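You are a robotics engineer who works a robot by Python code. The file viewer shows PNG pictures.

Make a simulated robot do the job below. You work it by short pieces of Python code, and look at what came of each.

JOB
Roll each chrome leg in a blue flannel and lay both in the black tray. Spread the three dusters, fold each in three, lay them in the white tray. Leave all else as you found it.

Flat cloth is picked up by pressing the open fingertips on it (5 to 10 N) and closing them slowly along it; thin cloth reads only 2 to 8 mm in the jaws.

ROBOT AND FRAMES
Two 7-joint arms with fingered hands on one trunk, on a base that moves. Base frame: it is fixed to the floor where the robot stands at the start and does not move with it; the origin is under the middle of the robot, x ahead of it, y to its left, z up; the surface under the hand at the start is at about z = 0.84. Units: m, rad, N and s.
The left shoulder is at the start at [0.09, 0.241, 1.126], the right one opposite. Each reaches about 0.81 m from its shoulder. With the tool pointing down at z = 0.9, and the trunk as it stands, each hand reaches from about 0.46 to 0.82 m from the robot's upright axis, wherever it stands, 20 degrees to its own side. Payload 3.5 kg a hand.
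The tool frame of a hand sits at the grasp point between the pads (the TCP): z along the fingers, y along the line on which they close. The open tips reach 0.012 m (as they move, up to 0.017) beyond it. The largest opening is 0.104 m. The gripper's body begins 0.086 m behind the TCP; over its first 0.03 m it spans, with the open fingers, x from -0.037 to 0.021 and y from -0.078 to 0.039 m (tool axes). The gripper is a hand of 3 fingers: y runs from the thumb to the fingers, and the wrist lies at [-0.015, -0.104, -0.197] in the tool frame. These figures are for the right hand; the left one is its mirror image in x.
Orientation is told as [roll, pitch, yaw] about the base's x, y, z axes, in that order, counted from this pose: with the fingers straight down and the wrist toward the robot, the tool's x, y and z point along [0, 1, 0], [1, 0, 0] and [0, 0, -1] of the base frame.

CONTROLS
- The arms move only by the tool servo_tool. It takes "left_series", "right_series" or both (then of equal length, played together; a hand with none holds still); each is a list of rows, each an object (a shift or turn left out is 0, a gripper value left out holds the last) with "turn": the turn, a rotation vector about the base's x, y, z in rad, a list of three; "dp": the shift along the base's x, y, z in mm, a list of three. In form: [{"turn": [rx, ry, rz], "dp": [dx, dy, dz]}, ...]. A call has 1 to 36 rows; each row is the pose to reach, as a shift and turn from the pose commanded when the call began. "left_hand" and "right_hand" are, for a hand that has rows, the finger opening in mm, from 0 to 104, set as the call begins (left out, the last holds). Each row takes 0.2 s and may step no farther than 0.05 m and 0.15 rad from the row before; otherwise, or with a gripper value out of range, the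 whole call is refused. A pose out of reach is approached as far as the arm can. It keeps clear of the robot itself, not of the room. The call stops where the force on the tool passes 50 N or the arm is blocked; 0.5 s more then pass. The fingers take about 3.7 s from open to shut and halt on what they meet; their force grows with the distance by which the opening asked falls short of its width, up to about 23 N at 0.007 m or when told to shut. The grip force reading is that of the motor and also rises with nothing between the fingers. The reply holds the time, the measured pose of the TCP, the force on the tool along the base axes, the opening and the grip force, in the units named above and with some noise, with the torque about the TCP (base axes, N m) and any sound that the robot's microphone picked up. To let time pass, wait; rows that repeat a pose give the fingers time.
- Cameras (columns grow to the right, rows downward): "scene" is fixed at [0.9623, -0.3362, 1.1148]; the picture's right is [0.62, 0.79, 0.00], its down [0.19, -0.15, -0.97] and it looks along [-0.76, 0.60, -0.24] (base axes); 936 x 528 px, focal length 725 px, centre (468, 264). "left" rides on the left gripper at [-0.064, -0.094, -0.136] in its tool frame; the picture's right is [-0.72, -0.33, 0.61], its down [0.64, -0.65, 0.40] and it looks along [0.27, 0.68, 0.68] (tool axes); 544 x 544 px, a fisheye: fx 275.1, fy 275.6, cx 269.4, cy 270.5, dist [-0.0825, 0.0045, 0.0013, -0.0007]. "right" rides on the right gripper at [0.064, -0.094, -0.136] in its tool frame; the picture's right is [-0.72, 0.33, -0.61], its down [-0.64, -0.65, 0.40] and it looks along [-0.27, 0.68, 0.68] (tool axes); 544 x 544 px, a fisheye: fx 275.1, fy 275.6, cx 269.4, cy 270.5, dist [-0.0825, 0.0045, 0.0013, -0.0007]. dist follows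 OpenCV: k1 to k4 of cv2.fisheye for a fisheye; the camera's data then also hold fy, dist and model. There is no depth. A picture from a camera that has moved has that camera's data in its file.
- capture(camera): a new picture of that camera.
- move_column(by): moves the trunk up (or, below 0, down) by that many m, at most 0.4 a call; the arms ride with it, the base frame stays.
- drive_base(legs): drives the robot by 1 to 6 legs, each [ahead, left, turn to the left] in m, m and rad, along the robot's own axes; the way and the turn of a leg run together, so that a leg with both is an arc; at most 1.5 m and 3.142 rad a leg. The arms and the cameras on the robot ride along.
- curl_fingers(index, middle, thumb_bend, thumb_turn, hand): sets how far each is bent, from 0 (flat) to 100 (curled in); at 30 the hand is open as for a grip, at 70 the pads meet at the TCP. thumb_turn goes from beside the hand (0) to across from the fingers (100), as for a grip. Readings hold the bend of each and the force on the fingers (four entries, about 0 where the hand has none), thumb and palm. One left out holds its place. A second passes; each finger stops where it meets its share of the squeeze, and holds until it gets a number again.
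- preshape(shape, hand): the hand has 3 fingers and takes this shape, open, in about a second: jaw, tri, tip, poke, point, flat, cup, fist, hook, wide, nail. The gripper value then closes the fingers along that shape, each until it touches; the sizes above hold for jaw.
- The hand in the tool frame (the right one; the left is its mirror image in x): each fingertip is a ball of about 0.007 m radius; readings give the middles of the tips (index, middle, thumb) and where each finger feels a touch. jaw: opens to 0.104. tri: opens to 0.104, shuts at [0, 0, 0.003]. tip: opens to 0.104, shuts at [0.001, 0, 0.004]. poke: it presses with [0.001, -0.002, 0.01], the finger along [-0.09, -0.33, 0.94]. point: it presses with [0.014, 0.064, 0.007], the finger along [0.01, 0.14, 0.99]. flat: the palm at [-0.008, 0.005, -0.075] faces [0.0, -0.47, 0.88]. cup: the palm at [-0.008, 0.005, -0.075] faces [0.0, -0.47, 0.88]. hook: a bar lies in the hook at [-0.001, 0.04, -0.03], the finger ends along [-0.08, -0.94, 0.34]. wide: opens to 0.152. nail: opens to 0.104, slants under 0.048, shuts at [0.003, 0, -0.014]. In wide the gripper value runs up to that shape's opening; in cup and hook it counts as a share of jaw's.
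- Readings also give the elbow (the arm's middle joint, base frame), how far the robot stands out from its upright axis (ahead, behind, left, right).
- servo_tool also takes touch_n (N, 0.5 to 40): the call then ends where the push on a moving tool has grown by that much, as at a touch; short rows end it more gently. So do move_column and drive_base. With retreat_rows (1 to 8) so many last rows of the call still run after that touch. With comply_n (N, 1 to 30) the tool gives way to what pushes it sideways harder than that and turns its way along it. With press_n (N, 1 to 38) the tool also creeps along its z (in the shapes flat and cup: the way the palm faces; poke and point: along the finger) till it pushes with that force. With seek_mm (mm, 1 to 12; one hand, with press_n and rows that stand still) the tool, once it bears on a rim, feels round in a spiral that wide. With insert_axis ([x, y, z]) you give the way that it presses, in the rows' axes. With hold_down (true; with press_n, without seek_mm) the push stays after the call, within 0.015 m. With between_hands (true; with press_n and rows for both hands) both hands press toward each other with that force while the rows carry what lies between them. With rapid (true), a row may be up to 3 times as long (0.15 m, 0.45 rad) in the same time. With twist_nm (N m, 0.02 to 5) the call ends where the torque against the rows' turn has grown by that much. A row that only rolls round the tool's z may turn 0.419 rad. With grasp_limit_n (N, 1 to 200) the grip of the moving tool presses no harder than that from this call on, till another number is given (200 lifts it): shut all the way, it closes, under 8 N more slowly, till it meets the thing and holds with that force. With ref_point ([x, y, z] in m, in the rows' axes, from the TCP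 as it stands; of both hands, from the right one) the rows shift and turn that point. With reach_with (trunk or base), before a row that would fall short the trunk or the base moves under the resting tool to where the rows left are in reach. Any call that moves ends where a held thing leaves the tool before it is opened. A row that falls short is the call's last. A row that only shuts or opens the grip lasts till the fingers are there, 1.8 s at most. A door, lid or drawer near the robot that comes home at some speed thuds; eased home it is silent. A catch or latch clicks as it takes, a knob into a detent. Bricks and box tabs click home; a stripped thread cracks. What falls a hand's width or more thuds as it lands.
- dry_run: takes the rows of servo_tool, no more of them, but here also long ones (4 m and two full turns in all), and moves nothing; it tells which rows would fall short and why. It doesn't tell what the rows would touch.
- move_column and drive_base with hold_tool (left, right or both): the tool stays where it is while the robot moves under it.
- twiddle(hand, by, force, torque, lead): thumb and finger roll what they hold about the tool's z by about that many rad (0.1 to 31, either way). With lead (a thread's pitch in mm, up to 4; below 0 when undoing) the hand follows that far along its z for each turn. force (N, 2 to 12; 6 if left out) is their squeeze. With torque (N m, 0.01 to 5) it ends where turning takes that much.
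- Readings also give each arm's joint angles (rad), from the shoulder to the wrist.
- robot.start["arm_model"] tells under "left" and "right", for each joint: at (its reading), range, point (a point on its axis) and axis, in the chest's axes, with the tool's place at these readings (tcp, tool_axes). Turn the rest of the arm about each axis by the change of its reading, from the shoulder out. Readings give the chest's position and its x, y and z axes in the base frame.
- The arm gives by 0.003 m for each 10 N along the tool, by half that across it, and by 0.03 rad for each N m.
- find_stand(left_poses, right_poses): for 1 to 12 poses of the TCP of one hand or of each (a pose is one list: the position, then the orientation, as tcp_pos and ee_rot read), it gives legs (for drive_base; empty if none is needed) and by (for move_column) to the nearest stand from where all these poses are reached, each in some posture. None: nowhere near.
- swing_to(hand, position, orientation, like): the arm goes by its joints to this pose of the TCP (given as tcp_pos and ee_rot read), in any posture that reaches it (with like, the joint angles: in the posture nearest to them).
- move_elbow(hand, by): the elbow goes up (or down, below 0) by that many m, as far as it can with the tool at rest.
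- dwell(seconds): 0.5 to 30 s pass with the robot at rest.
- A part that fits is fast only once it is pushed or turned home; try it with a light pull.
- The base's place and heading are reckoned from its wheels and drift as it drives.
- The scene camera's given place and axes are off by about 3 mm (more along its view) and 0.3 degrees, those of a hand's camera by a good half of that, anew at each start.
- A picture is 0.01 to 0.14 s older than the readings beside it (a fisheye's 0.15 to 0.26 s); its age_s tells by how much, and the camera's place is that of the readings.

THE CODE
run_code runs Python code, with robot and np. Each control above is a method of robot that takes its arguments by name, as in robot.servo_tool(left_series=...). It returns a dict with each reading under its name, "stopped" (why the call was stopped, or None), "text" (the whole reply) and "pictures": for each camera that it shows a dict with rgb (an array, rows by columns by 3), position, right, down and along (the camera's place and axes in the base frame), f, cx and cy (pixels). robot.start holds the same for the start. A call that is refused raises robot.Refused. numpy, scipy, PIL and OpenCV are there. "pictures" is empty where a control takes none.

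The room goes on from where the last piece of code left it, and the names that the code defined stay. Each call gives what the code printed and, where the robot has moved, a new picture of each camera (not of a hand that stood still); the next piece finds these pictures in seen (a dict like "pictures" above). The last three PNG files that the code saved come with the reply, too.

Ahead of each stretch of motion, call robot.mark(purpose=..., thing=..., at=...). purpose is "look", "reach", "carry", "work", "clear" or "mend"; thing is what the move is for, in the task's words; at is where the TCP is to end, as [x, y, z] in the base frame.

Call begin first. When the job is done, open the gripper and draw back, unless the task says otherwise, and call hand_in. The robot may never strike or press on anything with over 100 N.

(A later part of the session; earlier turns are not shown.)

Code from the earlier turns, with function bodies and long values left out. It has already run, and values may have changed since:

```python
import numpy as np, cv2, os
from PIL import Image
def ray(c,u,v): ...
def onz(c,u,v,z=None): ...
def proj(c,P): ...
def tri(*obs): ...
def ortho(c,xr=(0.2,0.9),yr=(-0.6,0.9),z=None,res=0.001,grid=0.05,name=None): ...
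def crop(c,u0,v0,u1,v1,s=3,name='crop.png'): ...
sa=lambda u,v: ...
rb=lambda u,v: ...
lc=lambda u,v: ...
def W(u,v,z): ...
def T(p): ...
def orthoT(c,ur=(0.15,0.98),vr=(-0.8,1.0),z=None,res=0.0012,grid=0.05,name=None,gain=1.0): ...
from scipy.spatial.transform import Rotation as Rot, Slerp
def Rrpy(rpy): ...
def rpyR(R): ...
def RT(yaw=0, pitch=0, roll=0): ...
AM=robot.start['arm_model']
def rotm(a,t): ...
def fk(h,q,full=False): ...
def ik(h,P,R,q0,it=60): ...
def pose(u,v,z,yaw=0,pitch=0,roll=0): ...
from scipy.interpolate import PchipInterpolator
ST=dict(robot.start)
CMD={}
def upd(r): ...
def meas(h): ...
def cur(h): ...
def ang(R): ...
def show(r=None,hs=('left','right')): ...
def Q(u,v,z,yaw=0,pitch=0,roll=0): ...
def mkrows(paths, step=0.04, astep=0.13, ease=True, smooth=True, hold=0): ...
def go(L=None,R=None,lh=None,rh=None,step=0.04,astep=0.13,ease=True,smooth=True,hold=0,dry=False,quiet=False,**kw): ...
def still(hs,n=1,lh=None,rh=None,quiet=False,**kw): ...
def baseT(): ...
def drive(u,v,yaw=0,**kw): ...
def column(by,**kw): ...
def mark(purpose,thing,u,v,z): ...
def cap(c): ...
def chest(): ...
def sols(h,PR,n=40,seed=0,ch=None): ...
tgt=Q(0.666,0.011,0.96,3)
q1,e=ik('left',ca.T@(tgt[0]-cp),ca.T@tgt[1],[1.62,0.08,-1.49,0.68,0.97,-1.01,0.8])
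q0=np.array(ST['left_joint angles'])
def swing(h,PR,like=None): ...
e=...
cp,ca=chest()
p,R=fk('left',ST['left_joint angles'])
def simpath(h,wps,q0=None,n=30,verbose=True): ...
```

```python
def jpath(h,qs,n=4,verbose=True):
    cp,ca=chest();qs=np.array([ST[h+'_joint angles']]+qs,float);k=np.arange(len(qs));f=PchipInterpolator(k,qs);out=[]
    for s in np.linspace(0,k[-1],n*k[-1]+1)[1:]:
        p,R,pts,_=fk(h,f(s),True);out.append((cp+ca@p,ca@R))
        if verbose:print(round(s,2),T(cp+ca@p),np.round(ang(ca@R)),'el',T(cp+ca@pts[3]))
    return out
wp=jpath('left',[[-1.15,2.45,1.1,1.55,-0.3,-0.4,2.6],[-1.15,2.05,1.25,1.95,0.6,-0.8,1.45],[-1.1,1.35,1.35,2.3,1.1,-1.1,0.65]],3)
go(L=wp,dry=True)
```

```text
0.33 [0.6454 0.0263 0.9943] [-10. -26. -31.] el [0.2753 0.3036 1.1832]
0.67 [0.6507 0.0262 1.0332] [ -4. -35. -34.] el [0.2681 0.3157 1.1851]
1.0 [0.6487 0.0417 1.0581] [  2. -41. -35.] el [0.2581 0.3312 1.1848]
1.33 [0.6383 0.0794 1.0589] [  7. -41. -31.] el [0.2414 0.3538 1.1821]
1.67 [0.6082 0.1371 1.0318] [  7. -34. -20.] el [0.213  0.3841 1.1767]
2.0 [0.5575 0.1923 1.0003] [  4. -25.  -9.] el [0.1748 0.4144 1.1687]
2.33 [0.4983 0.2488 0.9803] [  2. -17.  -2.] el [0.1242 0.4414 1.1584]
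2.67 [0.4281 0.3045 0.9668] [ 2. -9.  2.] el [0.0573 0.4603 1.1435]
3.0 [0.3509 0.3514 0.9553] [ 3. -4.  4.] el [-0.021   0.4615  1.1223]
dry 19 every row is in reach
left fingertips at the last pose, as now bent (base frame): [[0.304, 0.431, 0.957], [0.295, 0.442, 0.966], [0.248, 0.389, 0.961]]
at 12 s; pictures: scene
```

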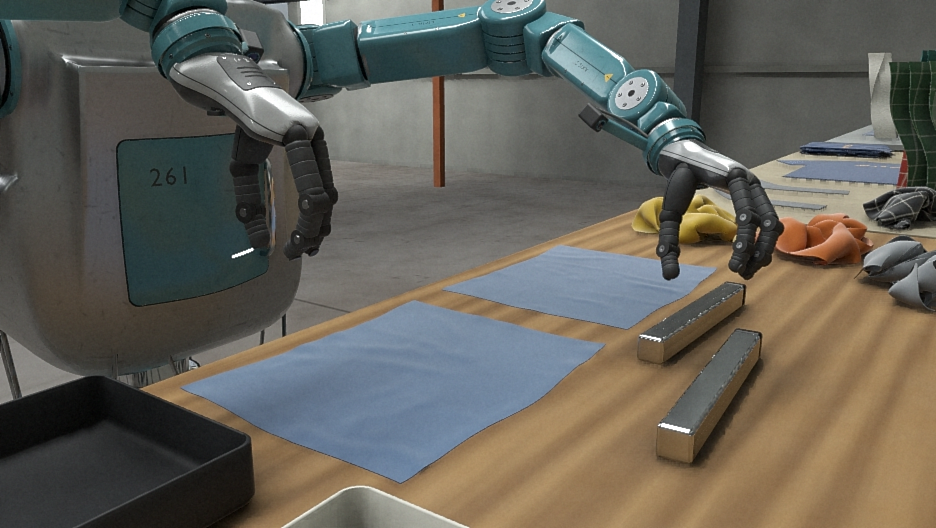

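```python
def drywp(h,wp):
    p0,Rc=cur(h)
    rows=[{'dp':[float(x) for x in (p-p0)*1000],'turn':[float(x) for x in Rot.from_matrix(R@Rc.T).as_rotvec()]} for p,R in wp]
    t=robot.dry_run(**{h+'_series':rows})['text'];return t.split('\n')[0]
back=wp[1::2]+[wp[-1]]
end=[Q(0.666,0.011,0.92,3),Q(0.666,0.011,0.861,3)]
tests={
 'a':back+[Q(0.30,0.34,0.97,0,-10),Q(0.36,0.15,0.95,0,-25),Q(0.42,0.03,0.95,0,-25),Q(0.55,0.02,0.95,0,-15)]+end,
 'b':back+[Q(0.30,0.25,0.95,0,0),Q(0.33,0.1,0.93,0,0),Q(0.45,0.0,0.93,0,0)]+end,
 'c':back+[Q(0.30,0.34,0.93,0,-10),Q(0.38,0.1,0.91,0,-35),Q(0.5,0.02,0.91,0,-35),Q(0.62,0.02,0.92,0,-20)]+end,
 'd':back+[Q(0.36,0.2,0.93,-20,-15),Q(0.42,0.0,0.93,-30,-15),Q(0.55,0.0,0.93,-10,-10)]+end,
 'e':back+end,
}
for k,w in tests.items():print(k,len(w),drywp('left',w))
wp2=jpath('left',[[-1.15,2.45,1.1,1.55,-0.3,-0.4,2.6],[-1.15,2.05,1.25,1.95,0.6,-0.8,1.45],[-1.1,1.35,1.35,2.3,1.1,-1.1,0.65],[-0.2,1.0,0.75,2.35,0.85,-1.25,0.5],[0.5,0.6,0.25,2.15,0.7,-1.55,0.2],[1.1,0.35,-0.5,1.7,0.7,-1.55,0.4],[1.65,0.1,-1.4,0.75,0.97,-1.1,0.75]],3)
print(drywp('left',wp2+end))
```

```text
a 11 left hand would fall short: row 10, 11 (row 10: joint 2 at its end (1 is at the shoulder); short by 0.097 m and 0.209 rad; no clear posture reaches the last pose from here; it does with the base 0.2 m ahead and 0.0 to the left; with reach_with the robot looks for a place from which the rows are in reach)
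b 10 left hand would fall short: row 9, 10 (row 9: joint 2 at its end (1 is at the shoulder); short by 0.142 m and 0.035 rad; no clear posture reaches the last pose from here; it does with the base 0.2 m ahead and 0.0 to the left; with reach_with the robot looks for a place from which the rows are in reach)
c 11 left hand would fall short: row 9, 10, 11 (row 9: joint 2 at its end (1 is at the shoulder); short by 0.019 m and 0.035 rad; no clear posture reaches the last pose from here; it does with the base 0.2 m ahead and 0.0 to the left; with reach_with the robot looks for a place from which the rows are in reach)
d 10 left hand would fall short: row 9, 10 (row 9: joint 2 at its end (1 is at the shoulder); short by 0.094 m and 0.227 rad; no clear posture reaches the last pose from here; it does with the base 0.2 m ahead and 0.0 to the left; with reach_with the robot looks for a place from which the rows are in reach)
e 7 left hand would fall short: row 6, 7 (row 6: the arm is stretched; short by 0.135 m and 0.017 rad; no clear posture reaches the last pose from here; it does with the base 0.2 m ahead and 0.0 to the left; with reach_with the robot looks for a place from which the rows are in reach)
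0.33 [0.6454 0.0263 0.9943] [-10. -26. -31.] el [0.2753 0.3036 1.1832]
0.67 [0.6507 0.0262 1.0332] [ -4. -35. -34.] el [0.2681 0.3157 1.1851]
1.0 [0.6487 0.0417 1.0581] [  2. -41. -35.] el [0.2581 0.3312 1.1848]
1.33 [0.6383 0.0794 1.0589] [  7. -41. -31.] el [0.2414 0.3538 1.1821]
1.67 [0.6082 0.1371 1.0318] [  7. -34. -20.] el [0.213  0.3841 1.1767]
2.0 [0.5575 0.1923 1.0003] [  4. -25.  -9.] el [0.1748 0.4144 1.1687]
2.33 [0.4899 0.2533 0.9782] [  2. -16.  -2.] el [0.1165 0.4445 1.1565]
2.67 [0.4096 0.3081 0.9631] [ 1. -8.  1.] el [0.0408 0.4623 1.1393]
3.0 [0.3509 0.3514 0.9553] [ 3. -4.  4.] el [-0.021   0.4615  1.1223]
3.33 [0.3349 0.3821 0.9627] [ 7. -7.  5.] el [-0.0514  0.4537  1.0948]
3.67 [0.3515 0.3857 0.9798] [  9. -15.   3.] el [-0.0486  0.4423  1.0449]
4.0 [0.3767 0.3704 0.9926] [  9. -21.   0.] el [-0.0214  0.4255  0.9956]
4.33 [0.3939 0.3588 0.984 ] [  9. -21.  -1.] el [0.013  0.4004 0.9539]
4.67 [0.418  0.3354 0.9671] [  6. -18.  -2.] el [0.0607 0.3686 0.9243]
5.0 [0.4568 0.2784 0.9668] [ -0. -17.  -6.] el [0.1158 0.336  0.9151]
5.33 [0.4974 0.196  0.9805] [ -7. -16. -10.] el [0.1697 0.3068 0.9259]
5.67 [0.5239 0.1102 0.9838] [-13. -12. -11.] el [0.2171 0.2785 0.9501]
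6.0 [0.5385 0.0367 0.9738] [-18.  -6.  -9.] el [0.2564 0.2491 0.9838]
6.33 [ 0.5555 -0.0191  0.952 ] [-19.   1.  -6.] el [0.2861 0.2183 1.0243]
6.67 [ 0.5905 -0.0411  0.9223] [-13.   4.  -3.] el [0.305  0.1882 1.0682]
7.0 [ 0.6563 -0.0017  0.9183] [ 0.  0. -1.] el [0.3136 0.16   1.1124]
left hand would fall short: row 20, 21, 22, 23 (row 20: joint 2 at its end (1 is at the shoulder); short by 0.046 m and 0.122 rad; no clear posture reaches the last pose from here; it does with the base 0.2 m ahead and 0.0 to the left; with reach_with the robot looks for a place from which the rows are in reach)
at 12 s; pictures: scene
```

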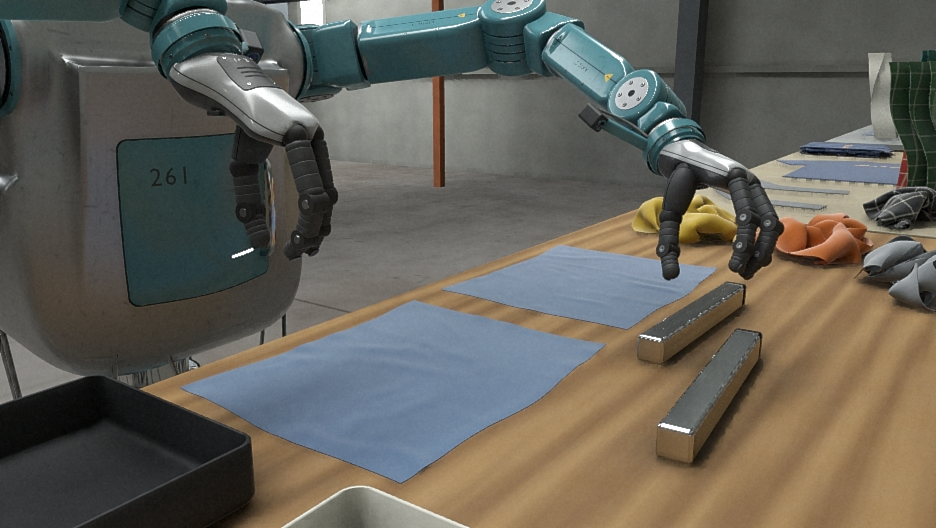

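```python
mark('mend','left arm posture',0.41,0.31,0.965)
go(L=wp[:7]+[Q(0.42,0.305,0.97,2,-12)],step=0.045)
print(ST['left_joint angles'],T(ST['left_elbow']),ST['chest position'])
```

```text
L uvz [0.4531 0.2657 0.9781] ypr [23.3 -6.  26.9] F [ 0.2 -0.2 -0.4] open 0.0554 gf 0.0 ff [0.0, 0.0, 0.1, 0.0, 0.0, 0.1]
  | left joints allow a turn about the tool's z of: [3.142, -1.745]
[-0.899, 2.274, 1.066, 2.035, 0.998, -1.703, 1.389] [0.2153 0.3723 1.211 ] [0.0186, -0.0777, 1.1293]
at 16 s; pictures: scene, left
```

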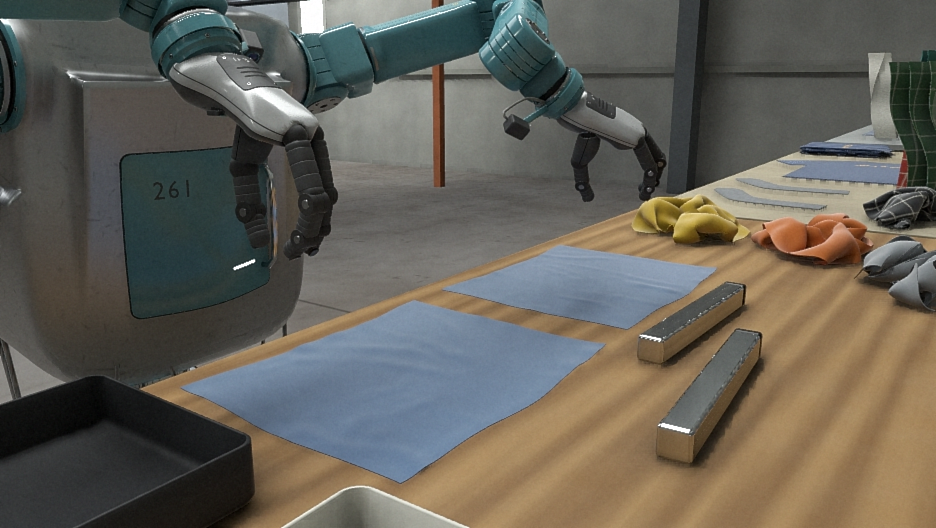

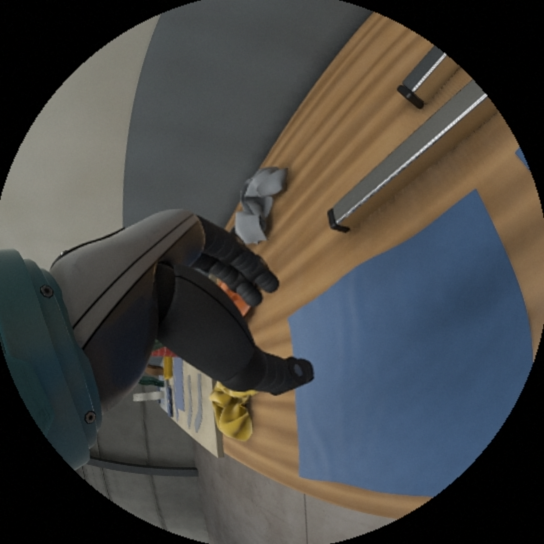

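```python
def swing(h,PR,like=None):
    kw={} if like is None else dict(like=[float(x) for x in like])
    r=upd(robot.swing_to(hand=h,position=[float(x) for x in PR[0]],orientation=[float(x) for x in rpyR(PR[1])],**kw));CMD[h]=PR;show(r,(h,));print(ST[h+'_joint angles']);return r
CMD.pop('left',None)
back=[Q(0.40,0.31,0.96,5,-5,10),Q(0.35,0.35,0.955,3,-4,4)]
tests={
 'a':back+[Q(0.30,0.34,0.97,0,-10),Q(0.36,0.15,0.95,0,-25),Q(0.42,0.03,0.95,0,-25),Q(0.55,0.02,0.95,0,-15)]+end,
 'b':back+[Q(0.30,0.25,0.95,0,0),Q(0.33,0.1,0.93,0,0),Q(0.45,0.0,0.93,0,0)]+end,
 'c':back+[Q(0.30,0.34,0.93,0,-10),Q(0.38,0.1,0.91,0,-35),Q(0.5,0.02,0.91,0,-35),Q(0.62,0.02,0.92,0,-20)]+end,
 'd':back+[Q(0.36,0.2,0.93,-20,-15),Q(0.42,0.0,0.93,-30,-15),Q(0.55,0.0,0.93,-10,-10)]+end,
 'e':back+end,
 'f':back+[Q(0.25,0.42,0.95,10,0),Q(0.36,0.1,0.93,0,-25)]+end,
 'g':back+[Q(0.3,0.45,0.92,10,-20),Q(0.3,0.3,0.92,0,-15),Q(0.36,0.1,0.92,0,-25)]+end,
}
for k,w in tests.items():print(k,len(w),drywp('left',w))
print(drywp('left',wp2[7:]+end))
```

```text
a 8 left hand would fall short: row 4, 5, 6 (row 4: joint 4 at its end (1 is at the shoulder); short by 0.187 m and 0.244 rad; another posture of the arm reaches the last pose; with reach_with the robot looks for a place from which the rows are in reach)
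b 7 left hand would fall short: row 3, 4, 5 (row 3: joint 4 at its end (1 is at the shoulder); short by 0.039 m and 0.035 rad; another posture of the arm reaches the last pose; with reach_with the robot looks for a place from which the rows are in reach)
c 8 left hand would fall short: row 4, 5, 6 (row 4: joint 4 at its end (1 is at the shoulder); short by 0.241 m and 0.419 rad; another posture of the arm reaches the last pose; with reach_with the robot looks for a place from which the rows are in reach)
d 7 left hand would fall short: row 4 (row 4: joint 4 at its end (1 is at the shoulder); short by 0.199 m and 0.157 rad; another posture of the arm reaches the last pose; with reach_with the robot looks for a place from which the rows are in reach)
e 4 every row is in reach
f 6 left hand would fall short: row 4, 5 (row 4: joint 4 at its end (1 is at the shoulder); short by 0.27 m and 0.367 rad; another posture of the arm reaches the last pose; with reach_with the robot looks for a place from which the rows are in reach)
g 7 left hand would fall short: row 4, 5, 6 (row 4: joint 4 at its end (1 is at the shoulder); short by 0.048 m and 0.052 rad; another posture of the arm reaches the last pose; with reach_with the robot looks for a place from which the rows are in reach)
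every row is in reach
at 16 s; pictures: scene
```

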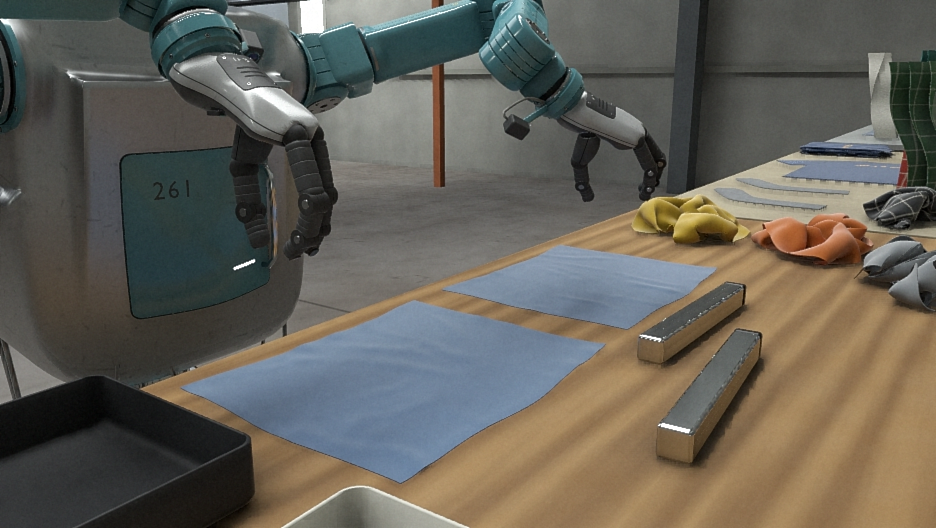

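```python
mark('mend','left arm posture',0.35,0.35,0.955)
go(L=back,step=0.03)
print(ST['left_joint angles'],T(ST['left_elbow']),ST['chest position'])
```

```text
L uvz [0.3496 0.3499 0.955 ] ypr [ 3.  -4.3  4.3] F [ 0.1 -0.8  0. ] open 0.0554 gf 0.0 ff [0.0, 0.0, 0.0, 0.1, 0.0, 0.0]
  | left joints allow a turn about the tool's z of: [3.665, -2.094]
[-0.649, 1.292, 1.04, 2.33, 1.098, -1.253, 0.585] [-0.0159  0.4576  1.076 ] [0.0183, -0.0778, 1.1296]
at 18 s; pictures: scene, left
```

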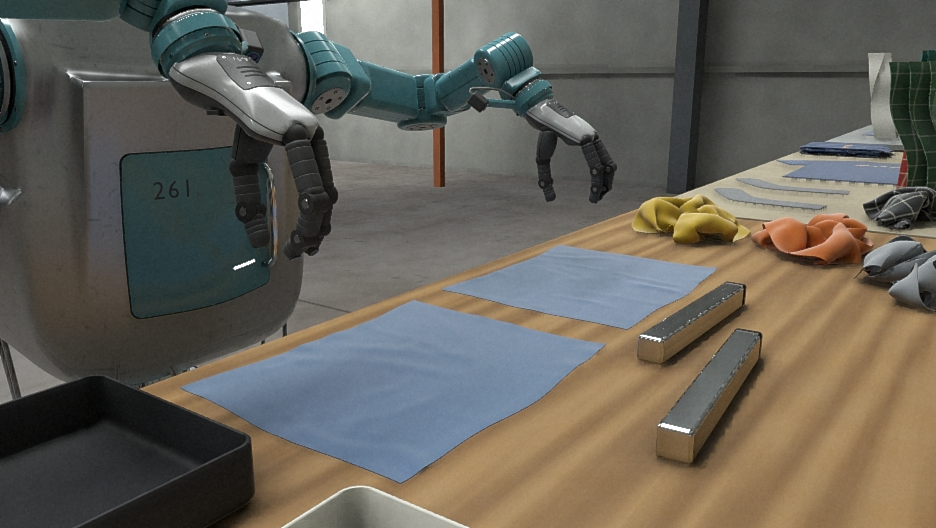

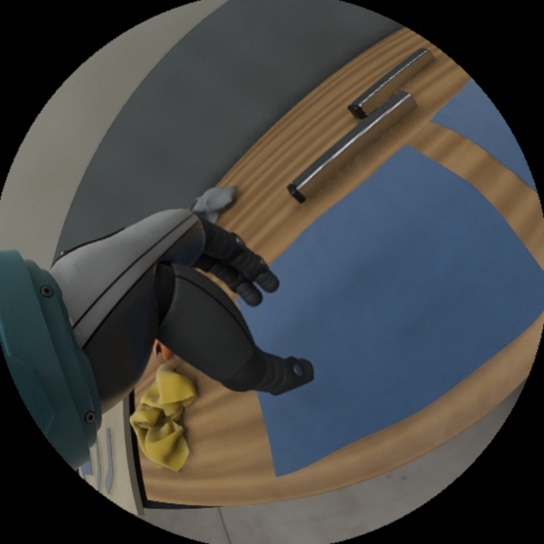

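```python
r=upd(robot.move_elbow(hand='left',by=-0.14));show(r,('left',))
print(ST['left_joint angles'],T(ST['left_elbow']))
w=[Q(0.42,0.32,0.955,4,-16),Q(0.47,0.24,0.955,-3,-16,-5),Q(0.53,0.11,0.955,-10,-12,-6)]
simpath('left',w+end)
print(drywp('left',w+end))
```

```text
L uvz [0.3498 0.3499 0.9548] ypr [ 3.1 -4.2  4.3] F [-1.  -0.8 -0.6] open 0.0554 gf 0.1 ff [0.0, 0.1, 0.0, 0.0, 0.0, 0.0]
[0.216, 0.864, 0.552, 2.328, 0.908, -1.765, 0.267] [0.0469 0.3997 0.942 ]
[0.42  0.32  0.955] [ 0.32  0.77  0.36  2.27  0.73 -1.52  0.31] elbow [0.0706 0.3778 0.9213] err 0.0
[0.47  0.24  0.955] [ 0.57  0.69  0.06  2.16  0.71 -1.5   0.34] elbow [0.1288 0.3536 0.9207] err 0.0
[0.53  0.11  0.955] [ 0.91  0.44 -0.32  1.92  0.56 -1.56  0.39] elbow [0.2201 0.2782 0.9345] err 0.0001
[0.666 0.011 0.92 ] [ 1.45 -0.06 -0.57  0.73  0.25 -1.31  0.49] elbow [0.3089 0.1251 1.0548] err 0.0002
[0.666 0.011 0.861] [ 1.37 -0.06 -0.6   0.68  0.22 -1.18  0.51] elbow [0.3018 0.1229 1.0311] err 0.0
every row is in reach
at 20 s; pictures: scene
```

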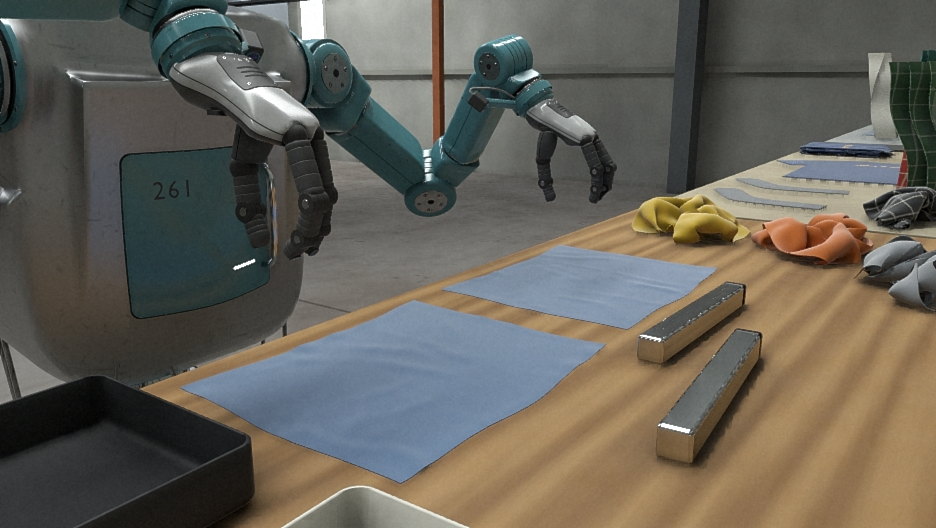

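```python
mark('reach','chrome leg',0.666,0.011,0.861)
go(L=w+[Q(0.64,0.025,0.94,0,-3),Q(0.667,0.011,0.905,3)],step=0.04)
print(ST['left_joint angles'],T(ST['left_elbow']))
cl=cap('left')
orthoT(cl,ur=(0.55,0.78),vr=(-0.2,0.25),z=0.868,res=0.0005,name='a.png');
```

```text
L uvz [0.6671 0.0125 0.905 ] ypr [ 2.8 -0.3  0. ] F [-0.6 -1.1  0.3] open 0.0554 gf 0.1 ff [0.0, 0.0, 0.0, 0.1, 0.0, 0.0]
  | left joints allow a turn about the tool's z of: [0.698, -0.349]
[1.436, -0.035, -0.637, 0.73, 0.297, -1.272, 0.517] [0.3086 0.1305 1.05  ]
at 25 s; pictures: scene, left, a.png
```

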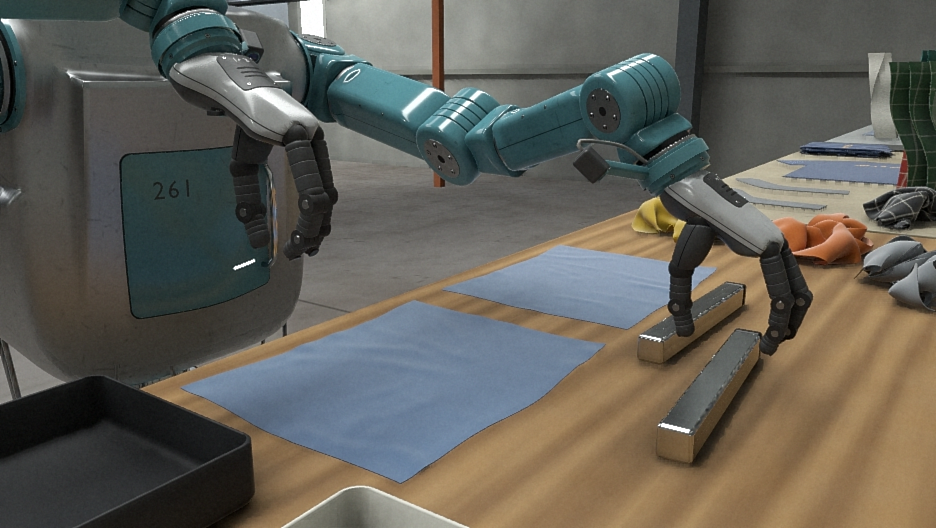

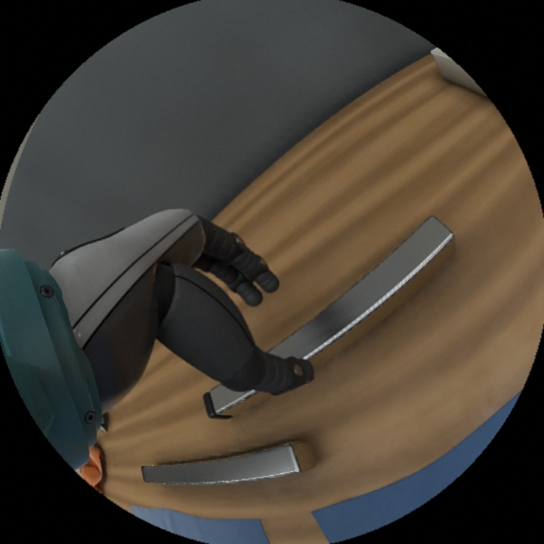

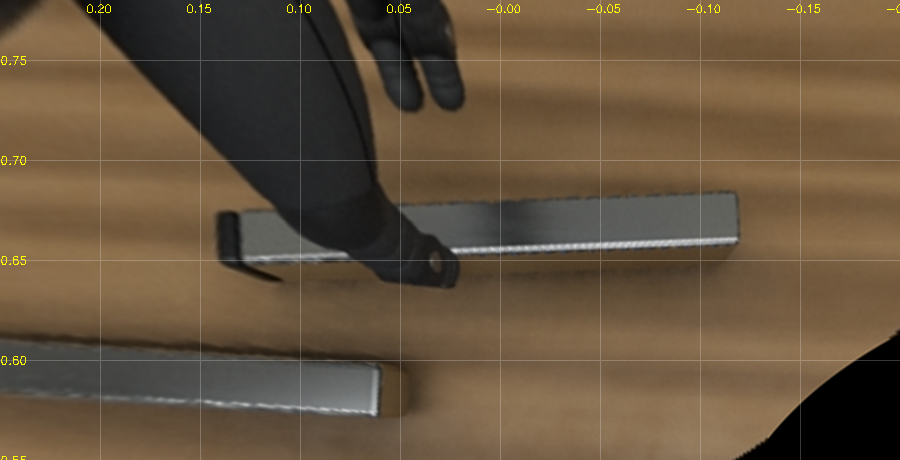

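```python
go(L=[Q(0.6665,0.011,0.862,2.5)],lh=44,step=0.02)
still(['left'],1,lh=0,grasp_limit_n=16)
print(ST['left_fingertips'])
mark('carry','chrome leg',0.385,-0.085,0.866)
print(drywp('left',[Q(0.65,0.005,0.90,2),Q(0.52,-0.05,0.91,0),Q(0.385,-0.085,0.89,0),Q(0.385,-0.085,0.864,0)]))
simpath('left',[Q(0.65,0.005,0.90,2),Q(0.52,-0.05,0.91,0),Q(0.385,-0.085,0.89,0),Q(0.385,-0.085,0.864,0)]);
```

```text
L uvz [0.6663 0.0118 0.8611] ypr [ 2.7 -0.3  0. ] F [-0.8 -0.9  0.4] open 0.0433 gf 0.1 ff [0.0, 0.0, 0.0, 0.0, 0.1, 0.0]
  | left joints allow a turn about the tool's z of: [0.524, -0.349]
L uvz [0.6663 0.0118 0.8614] ypr [ 2.7 -0.3  0. ] F [-1.1 -0.8 -0.5] open 0.0219 gf 15.9 ff [10.6, 4.6, 0.0, 0.0, 15.8, 0.0]
  | left joints allow a turn about the tool's z of: [0.524, -0.349]
[[-0.0059, 0.0159, 0.0042], [0.0103, 0.017, 0.0041], [0.0006, -0.021, 0.0026]]
every row is in reach
[0.65  0.005 0.9  ] [ 1.37 -0.01 -0.64  0.89  0.28 -1.35  0.54] elbow [0.3028 0.1386 1.0287] err 0.0
[ 0.52 -0.05  0.91] [ 1.11  0.04 -0.73  1.61  0.21 -1.78  0.75] elbow [0.269  0.1512 0.9583] err 0.0001
[ 0.385 -0.085  0.89 ] [ 1.23  0.19 -1.2   2.04  0.46 -1.98  1.37] elbow [0.2802 0.1881 0.9788] err 0.0001
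[ 0.385 -0.085  0.864] [ 1.19  0.21 -1.25  2.03  0.41 -1.92  1.38] elbow [0.273  0.1937 0.9676] err 0.0
at 27 s; pictures: scene, left
```

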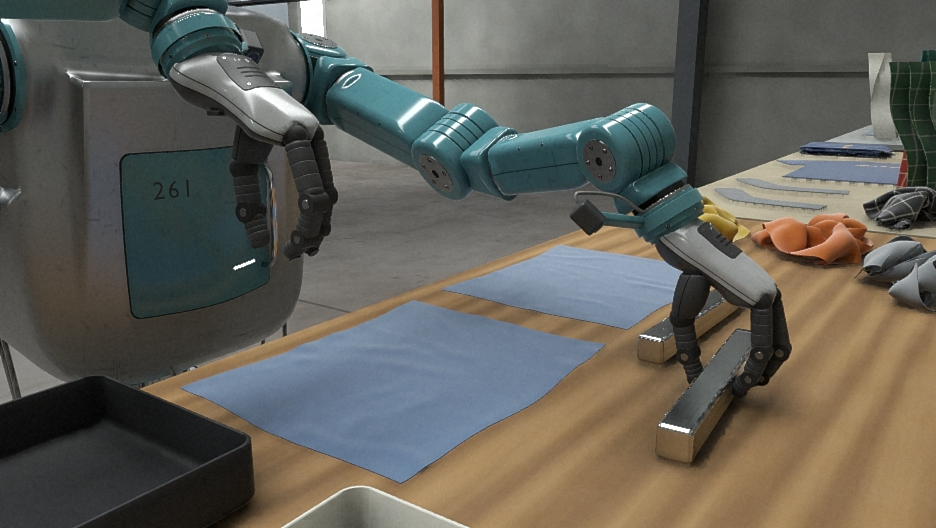

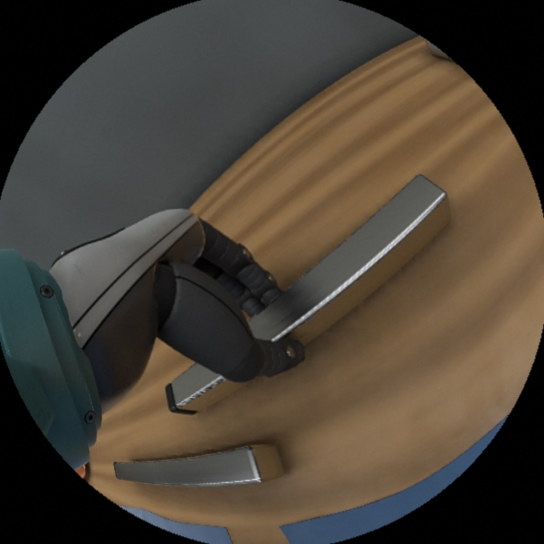

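```python
go(L=[Q(0.66,0.005,0.90,2),Q(0.52,-0.06,0.912,0),Q(0.395,-0.085,0.892,0),Q(0.387,-0.085,0.871,0)],R=[Q(0.38,-0.29,0.975)],step=0.035,hold=2)
print(ST['left_joint angles'])
cr=cap('right');cl=cap('left')
orthoT(cl,ur=(0.2,0.6),vr=(-0.3,0.15),z=0.877,res=0.0006,name='a.png');
orthoT(cr,ur=(0.2,0.6),vr=(-0.3,0.15),z=0.843,res=0.0006,name='b.png');
```

```text
L uvz [ 0.3863 -0.0843  0.8708] ypr [-0.1  0.   0. ] F [-0.1 -0.5 -3. ] open 0.0217 gf 15.4 ff [10.4, 4.8, 0.0, 0.0, 15.2, 0.0]
R uvz [ 0.3808 -0.2902  0.9752] ypr [ 0.2 -0.1  0. ] F [ 0.3  0.1 -0.1] open 0.0347 gf 0.1 ff [0.0, 0.2, 0.0, 0.0, 0.0, 0.0]
  | left joints allow a turn about the tool's z of: [4.189, -1.571]
  | right joints allow a turn about the tool's z of: [5.236, -0.873]
[1.293, 0.234, -1.323, 2.03, 0.518, -1.88, 1.473]
at 31 s; pictures: scene, right, left, a.png, b.png
```

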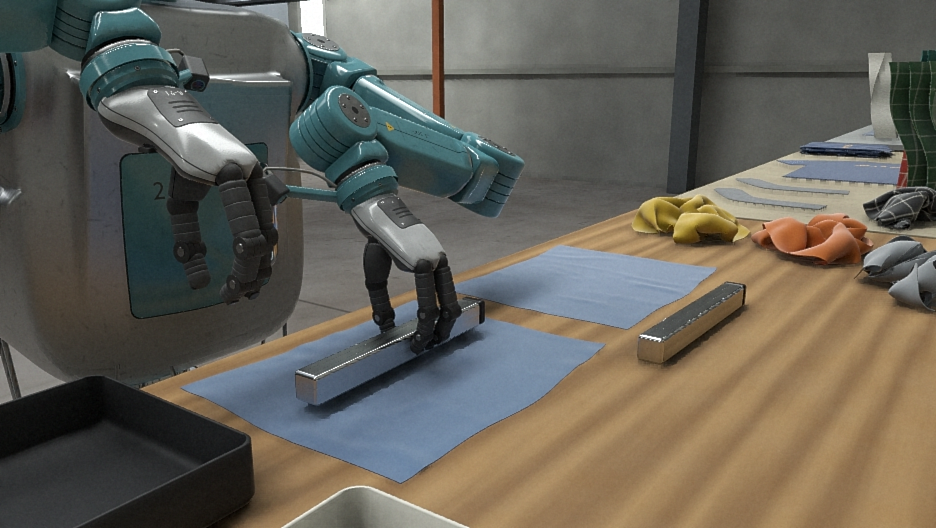

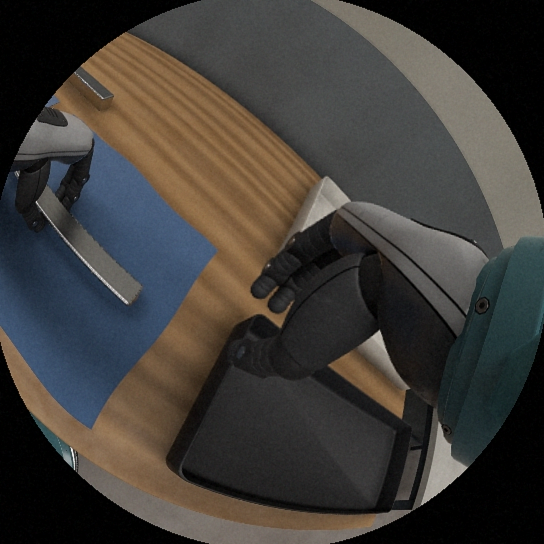

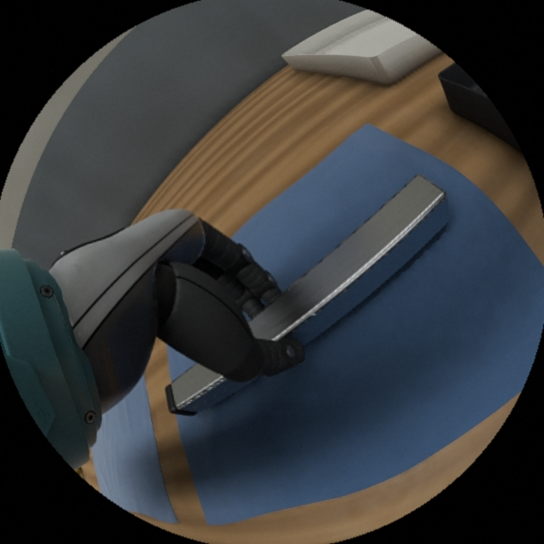

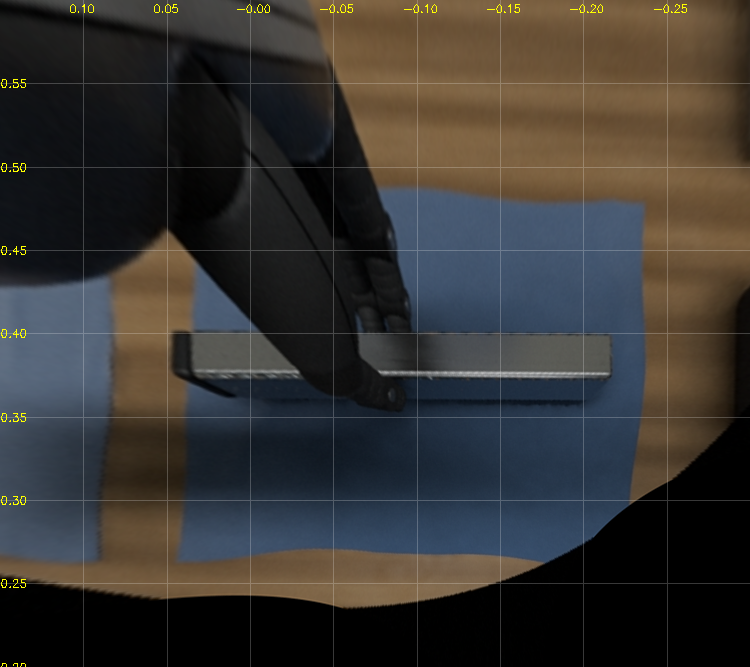

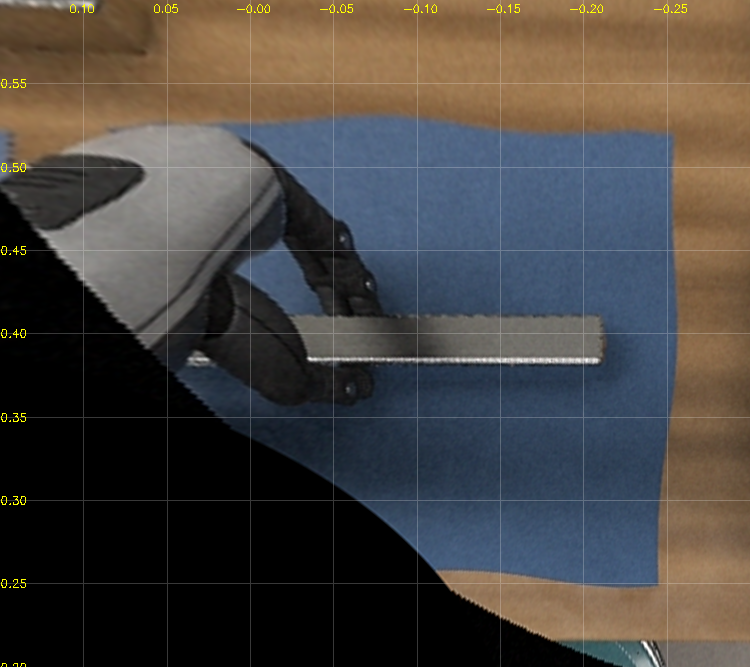

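```python
go(L=[Q(0.387,-0.085,0.8615,0)],step=0.005,ease=False,hold=2)
mark('clear','chrome leg',0.387,-0.085,0.96)
still(['left'],1,lh=36,grasp_limit_n=200)
column(0.11)
print(T(ST['chest position']),ST['left_joint angles'],ST['right_joint angles'])
cr=cap('right');cl=cap('left')
orthoT(cl,ur=(0.2,0.6),vr=(-0.3,0.15),z=0.843,res=0.0006,name='a.png');
orthoT(cl,ur=(0.2,0.6),vr=(-0.3,0.15),z=0.868,res=0.0006,name='b.png');
```

```text
L uvz [ 0.3866 -0.0843  0.8613] ypr [-0.1  0.   0. ] F [-0.8  0.1 -2.4] open 0.0217 gf 16.0 ff [10.3, 4.8, 0.0, 0.1, 15.3, 0.0]
  | left joints allow a turn about the tool's z of: [4.189, -1.571]
L uvz [ 0.3867 -0.0844  0.8613] ypr [-0.1  0.  -0.1] F [-0.7  0.2  0.2] open 0.0336 gf 0.2 ff [0.0, 0.1, 0.0, 0.1, 0.1, 0.0]
  | left joints allow a turn about the tool's z of: [4.189, -1.571]
L uvz [ 0.3873 -0.0841  0.9704] ypr [-0.1 -0.2  0.2] F [-0.5  0.1 -0.4] open 0.0336 gf 0.0 ff [0.0, 0.0, 0.0, 0.1, 0.0, 0.0]
R uvz [ 0.3807 -0.2903  1.0839] ypr [0.1 0.  0. ] F [ 0.  -0.2 -0.6] open 0.0347 gf 0.1 ff [0.0, 0.1, 0.0, 0.0, 0.0, 0.0]
[-0.0134, -0.0871, 1.2384] [[0.9537, 0.2825, -0.1033], [-0.284, 0.9588, 0.0], [0.0991, 0.0293, 0.9946]]
[-0.0383 -0.0794  1.2384] [0.86, 0.08, -0.967, 1.906, 0.138, -1.902, 1.011] [1.529, 0.976, -1.23, 2.258, -2.107, 1.571, -1.943]
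at 34 s; pictures: scene, right, left, a.png, b.png
```

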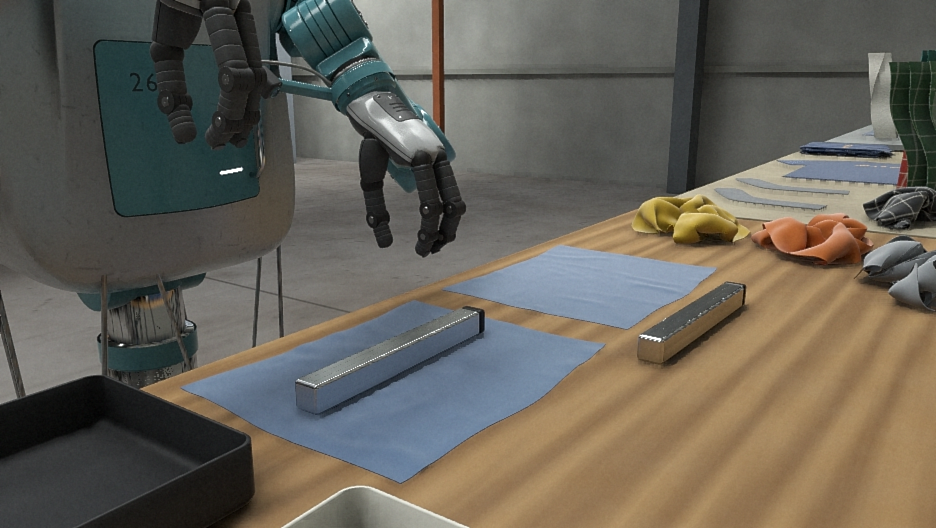

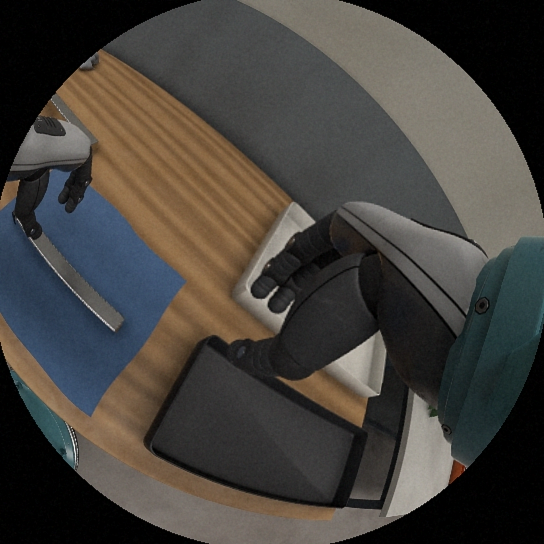

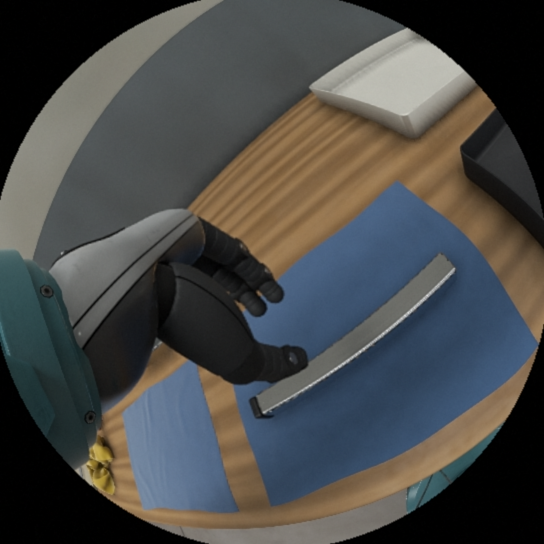

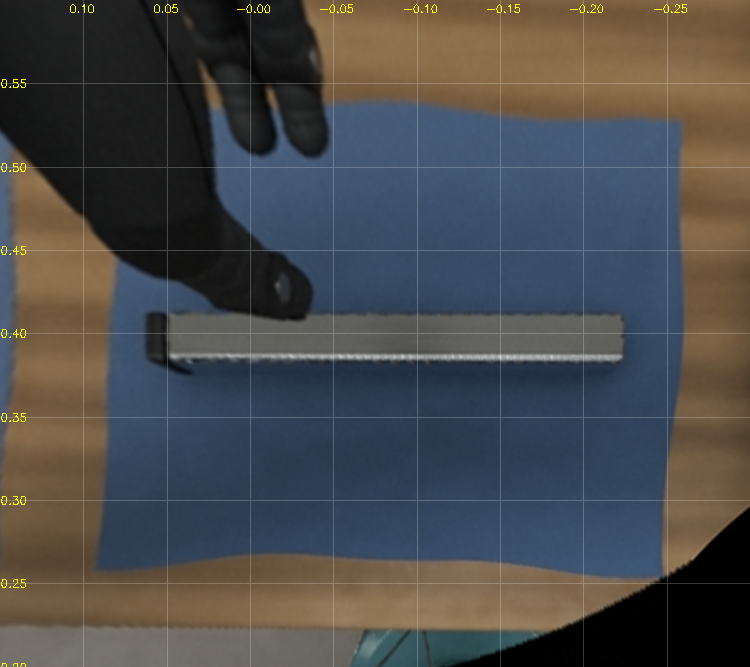

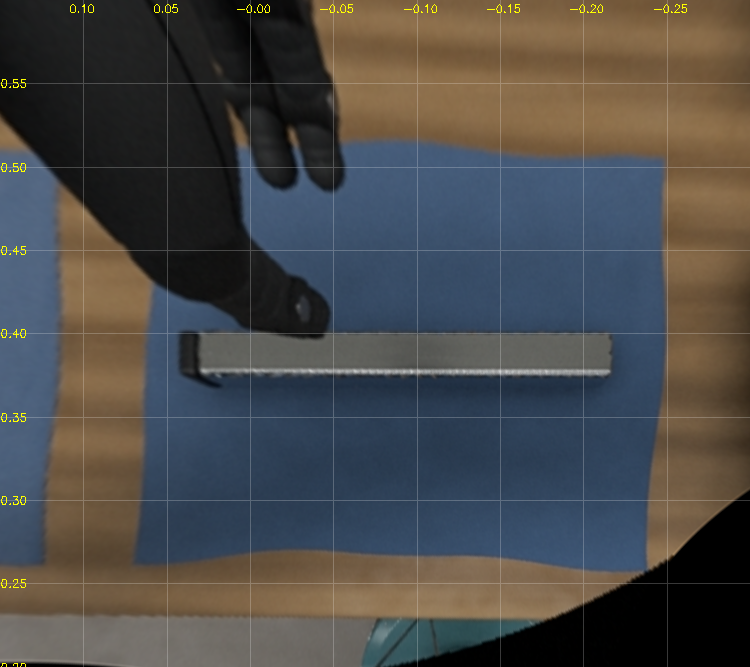

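```python
vl,vr=0.015,-0.185
Lw=[Q(0.32,vl,0.92),Q(0.294,vl,0.86)];Rw=[Q(0.32,vr-0.02,0.95),Q(0.286,vr,0.86)]
go(L=Lw,R=Rw,dry=True)
fold=lambda v:[Q(0.32,v,0.895),Q(0.37,v,0.915,0,8),Q(0.42,v,0.895,0,15),Q(0.435,v,0.87,0,15)]
simpath('left',Lw+fold(vl));print();simpath('right',Rw+fold(vr))
go(L=Lw+fold(vl),R=Rw+fold(vr),dry=True);
```

```text
dry 9 every row is in reach
left fingertips at the last pose, as now bent (base frame): [[0.302, 0.102, 0.857], [0.297, 0.118, 0.857], [0.251, 0.092, 0.858]]
right fingertips at the last pose, as now bent (base frame): [[0.348, -0.08, 0.857], [0.353, -0.097, 0.857], [0.303, -0.1, 0.858]]
[0.32  0.015 0.92 ] [ 0.59  0.44 -0.95  2.29  0.12 -1.84  1.05] elbow [0.1324 0.2676 0.9948] err 0.0001
[0.294 0.015 0.86 ] [ 0.46  0.5  -1.05  2.25 -0.02 -1.68  1.12] elbow [0.0947 0.2824 0.9819] err 0.0
[0.32  0.015 0.895] [ 0.55  0.46 -0.98  2.25  0.08 -1.76  1.07] elbow [0.121  0.2731 0.9907] err 0.0
[0.37  0.015 0.915] [ 0.71  0.38 -0.85  2.03  0.33 -1.8   0.95] elbow [0.1647 0.2503 1.0103] err 0.0
[0.42  0.015 0.895] [ 0.81  0.3  -0.81  1.7   0.44 -1.71  0.83] elbow [0.1916 0.2276 1.0263] err 0.0
[0.435 0.015 0.87 ] [ 0.81  0.28 -0.82  1.59  0.42 -1.61  0.8 ] elbow [0.1916 0.2221 1.0245] err 0.0

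[ 0.32  -0.205  0.95 ] [ 1.25  0.72 -1.51  2.37 -2.6   1.66 -1.58] elbow [ 0.2026 -0.4995  1.1372] err 0.0001
[ 0.286 -0.185  0.86 ] [ 1.26  0.6  -1.9   2.28 -2.83  1.56 -1.3 ] elbow [ 0.2167 -0.4701  1.1221] err 0.0
[ 0.32  -0.185  0.895] [ 1.36  0.62 -1.82  2.25 -2.69  1.52 -1.37] elbow [ 0.2252 -0.4741  1.1486] err 0.0
[ 0.37  -0.185  0.915] [ 1.46  0.6  -1.71  2.03 -2.37  1.38 -1.59] elbow [ 0.2361 -0.4692  1.1753] err 0.0
[ 0.42  -0.185  0.895] [ 1.45  0.51 -1.69  1.7  -2.17  1.26 -1.83] elbow [ 0.2481 -0.4448  1.1724] err 0.0
[ 0.435 -0.185  0.87 ] [ 1.41  0.47 -1.7   1.59 -2.19  1.19 -1.88] elbow [ 0.2497 -0.434   1.1603] err 0.0
dry 15 every row is in reach
left fingertips at the last pose, as now bent (base frame): [[0.435, 0.142, 0.861], [0.43, 0.158, 0.861], [0.386, 0.134, 0.875]]
right fingertips at the last pose, as now bent (base frame): [[0.489, -0.037, 0.861], [0.494, -0.054, 0.861], [0.446, -0.057, 0.875]]
at 34 s; pictures: scene
```

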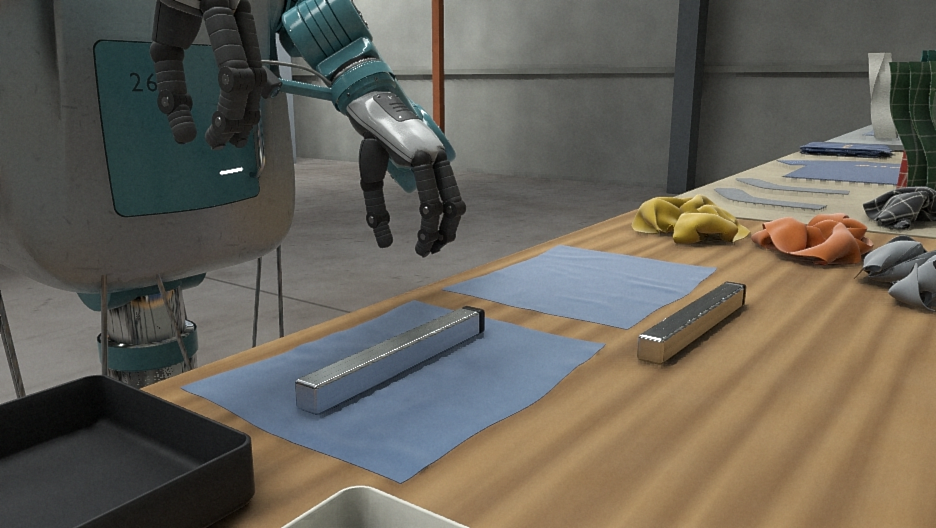

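```python
mark('reach','blue flannel near edge',0.29,-0.085,0.855)
go(L=[Q(0.32,vl,0.93),Q(0.294,vl,0.863)],R=[Q(0.32,vr-0.025,0.96),Q(0.286,vr,0.863)],step=0.04,hold=1)
print(ST['left_joint angles'],ST['right_joint angles'],ST['left_fingertips'],ST['right_fingertips'])
def tips(h):
    p,R=meas(h);return np.array([p+R@np.array(t) for t in ST[h+'_fingertips']])
def orthoM(c,ur,vr,z=None,res=0.0005,name=None,grid=0.02,hs=('left','right'),gain=1.0):
    im=orthoT(c,ur,vr,z,res,grid,None,gain)
    for h in hs:
        for t in tips(h):
            t=T(t);cv2.circle(im,(int((vr[1]-t[1])/res),int((ur[1]-t[0])/res)),3,(255,0,0),-1)
    if name:Image.fromarray(im).save(name)
    return im
cr=cap('right');cl=cap('left')
a=orthoM(cl,(0.2,0.44),(-0.3,0.12),0.843,gain=1.3);b=orthoM(cr,(0.2,0.44),(-0.3,0.12),0.843,gain=1.3)
Image.fromarray(np.vstack([a,b])).save('a.png')
```

```text
L uvz [0.2936 0.0151 0.8636] ypr [-0.2  0.  -0.3] F [0.  0.  0.8] open 0.0336 gf 0.0 ff [0.0, 0.0, 0.0, 0.0, 0.0, 0.0]
R uvz [ 0.2853 -0.1849  0.8636] ypr [0.1 0.  0.1] F [-0.2 -0.2 -0.8] open 0.0347 gf 0.1 ff [0.0, 0.0, 0.0, 0.1, 0.1, 0.0]
  | left joints allow a turn about the tool's z of: [4.538, -0.698]
  | right joints allow a turn about the tool's z of: [5.061, -1.396]
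[0.55, 0.543, -1.134, 2.257, 0.035, -1.684, 1.213] [1.145, 0.63, -1.768, 2.285, -2.868, 1.592, -1.403] [[-0.0058, 0.0244, 0.0043], [0.0105, 0.0245, 0.0044], [0.0003, -0.0259, 0.0035]] [[0.0057, 0.0241, 0.004], [-0.0109, 0.0236, 0.004], [-0.0004, -0.0251, 0.0027]]
at 37 s; pictures: scene, right, left, a.png
```

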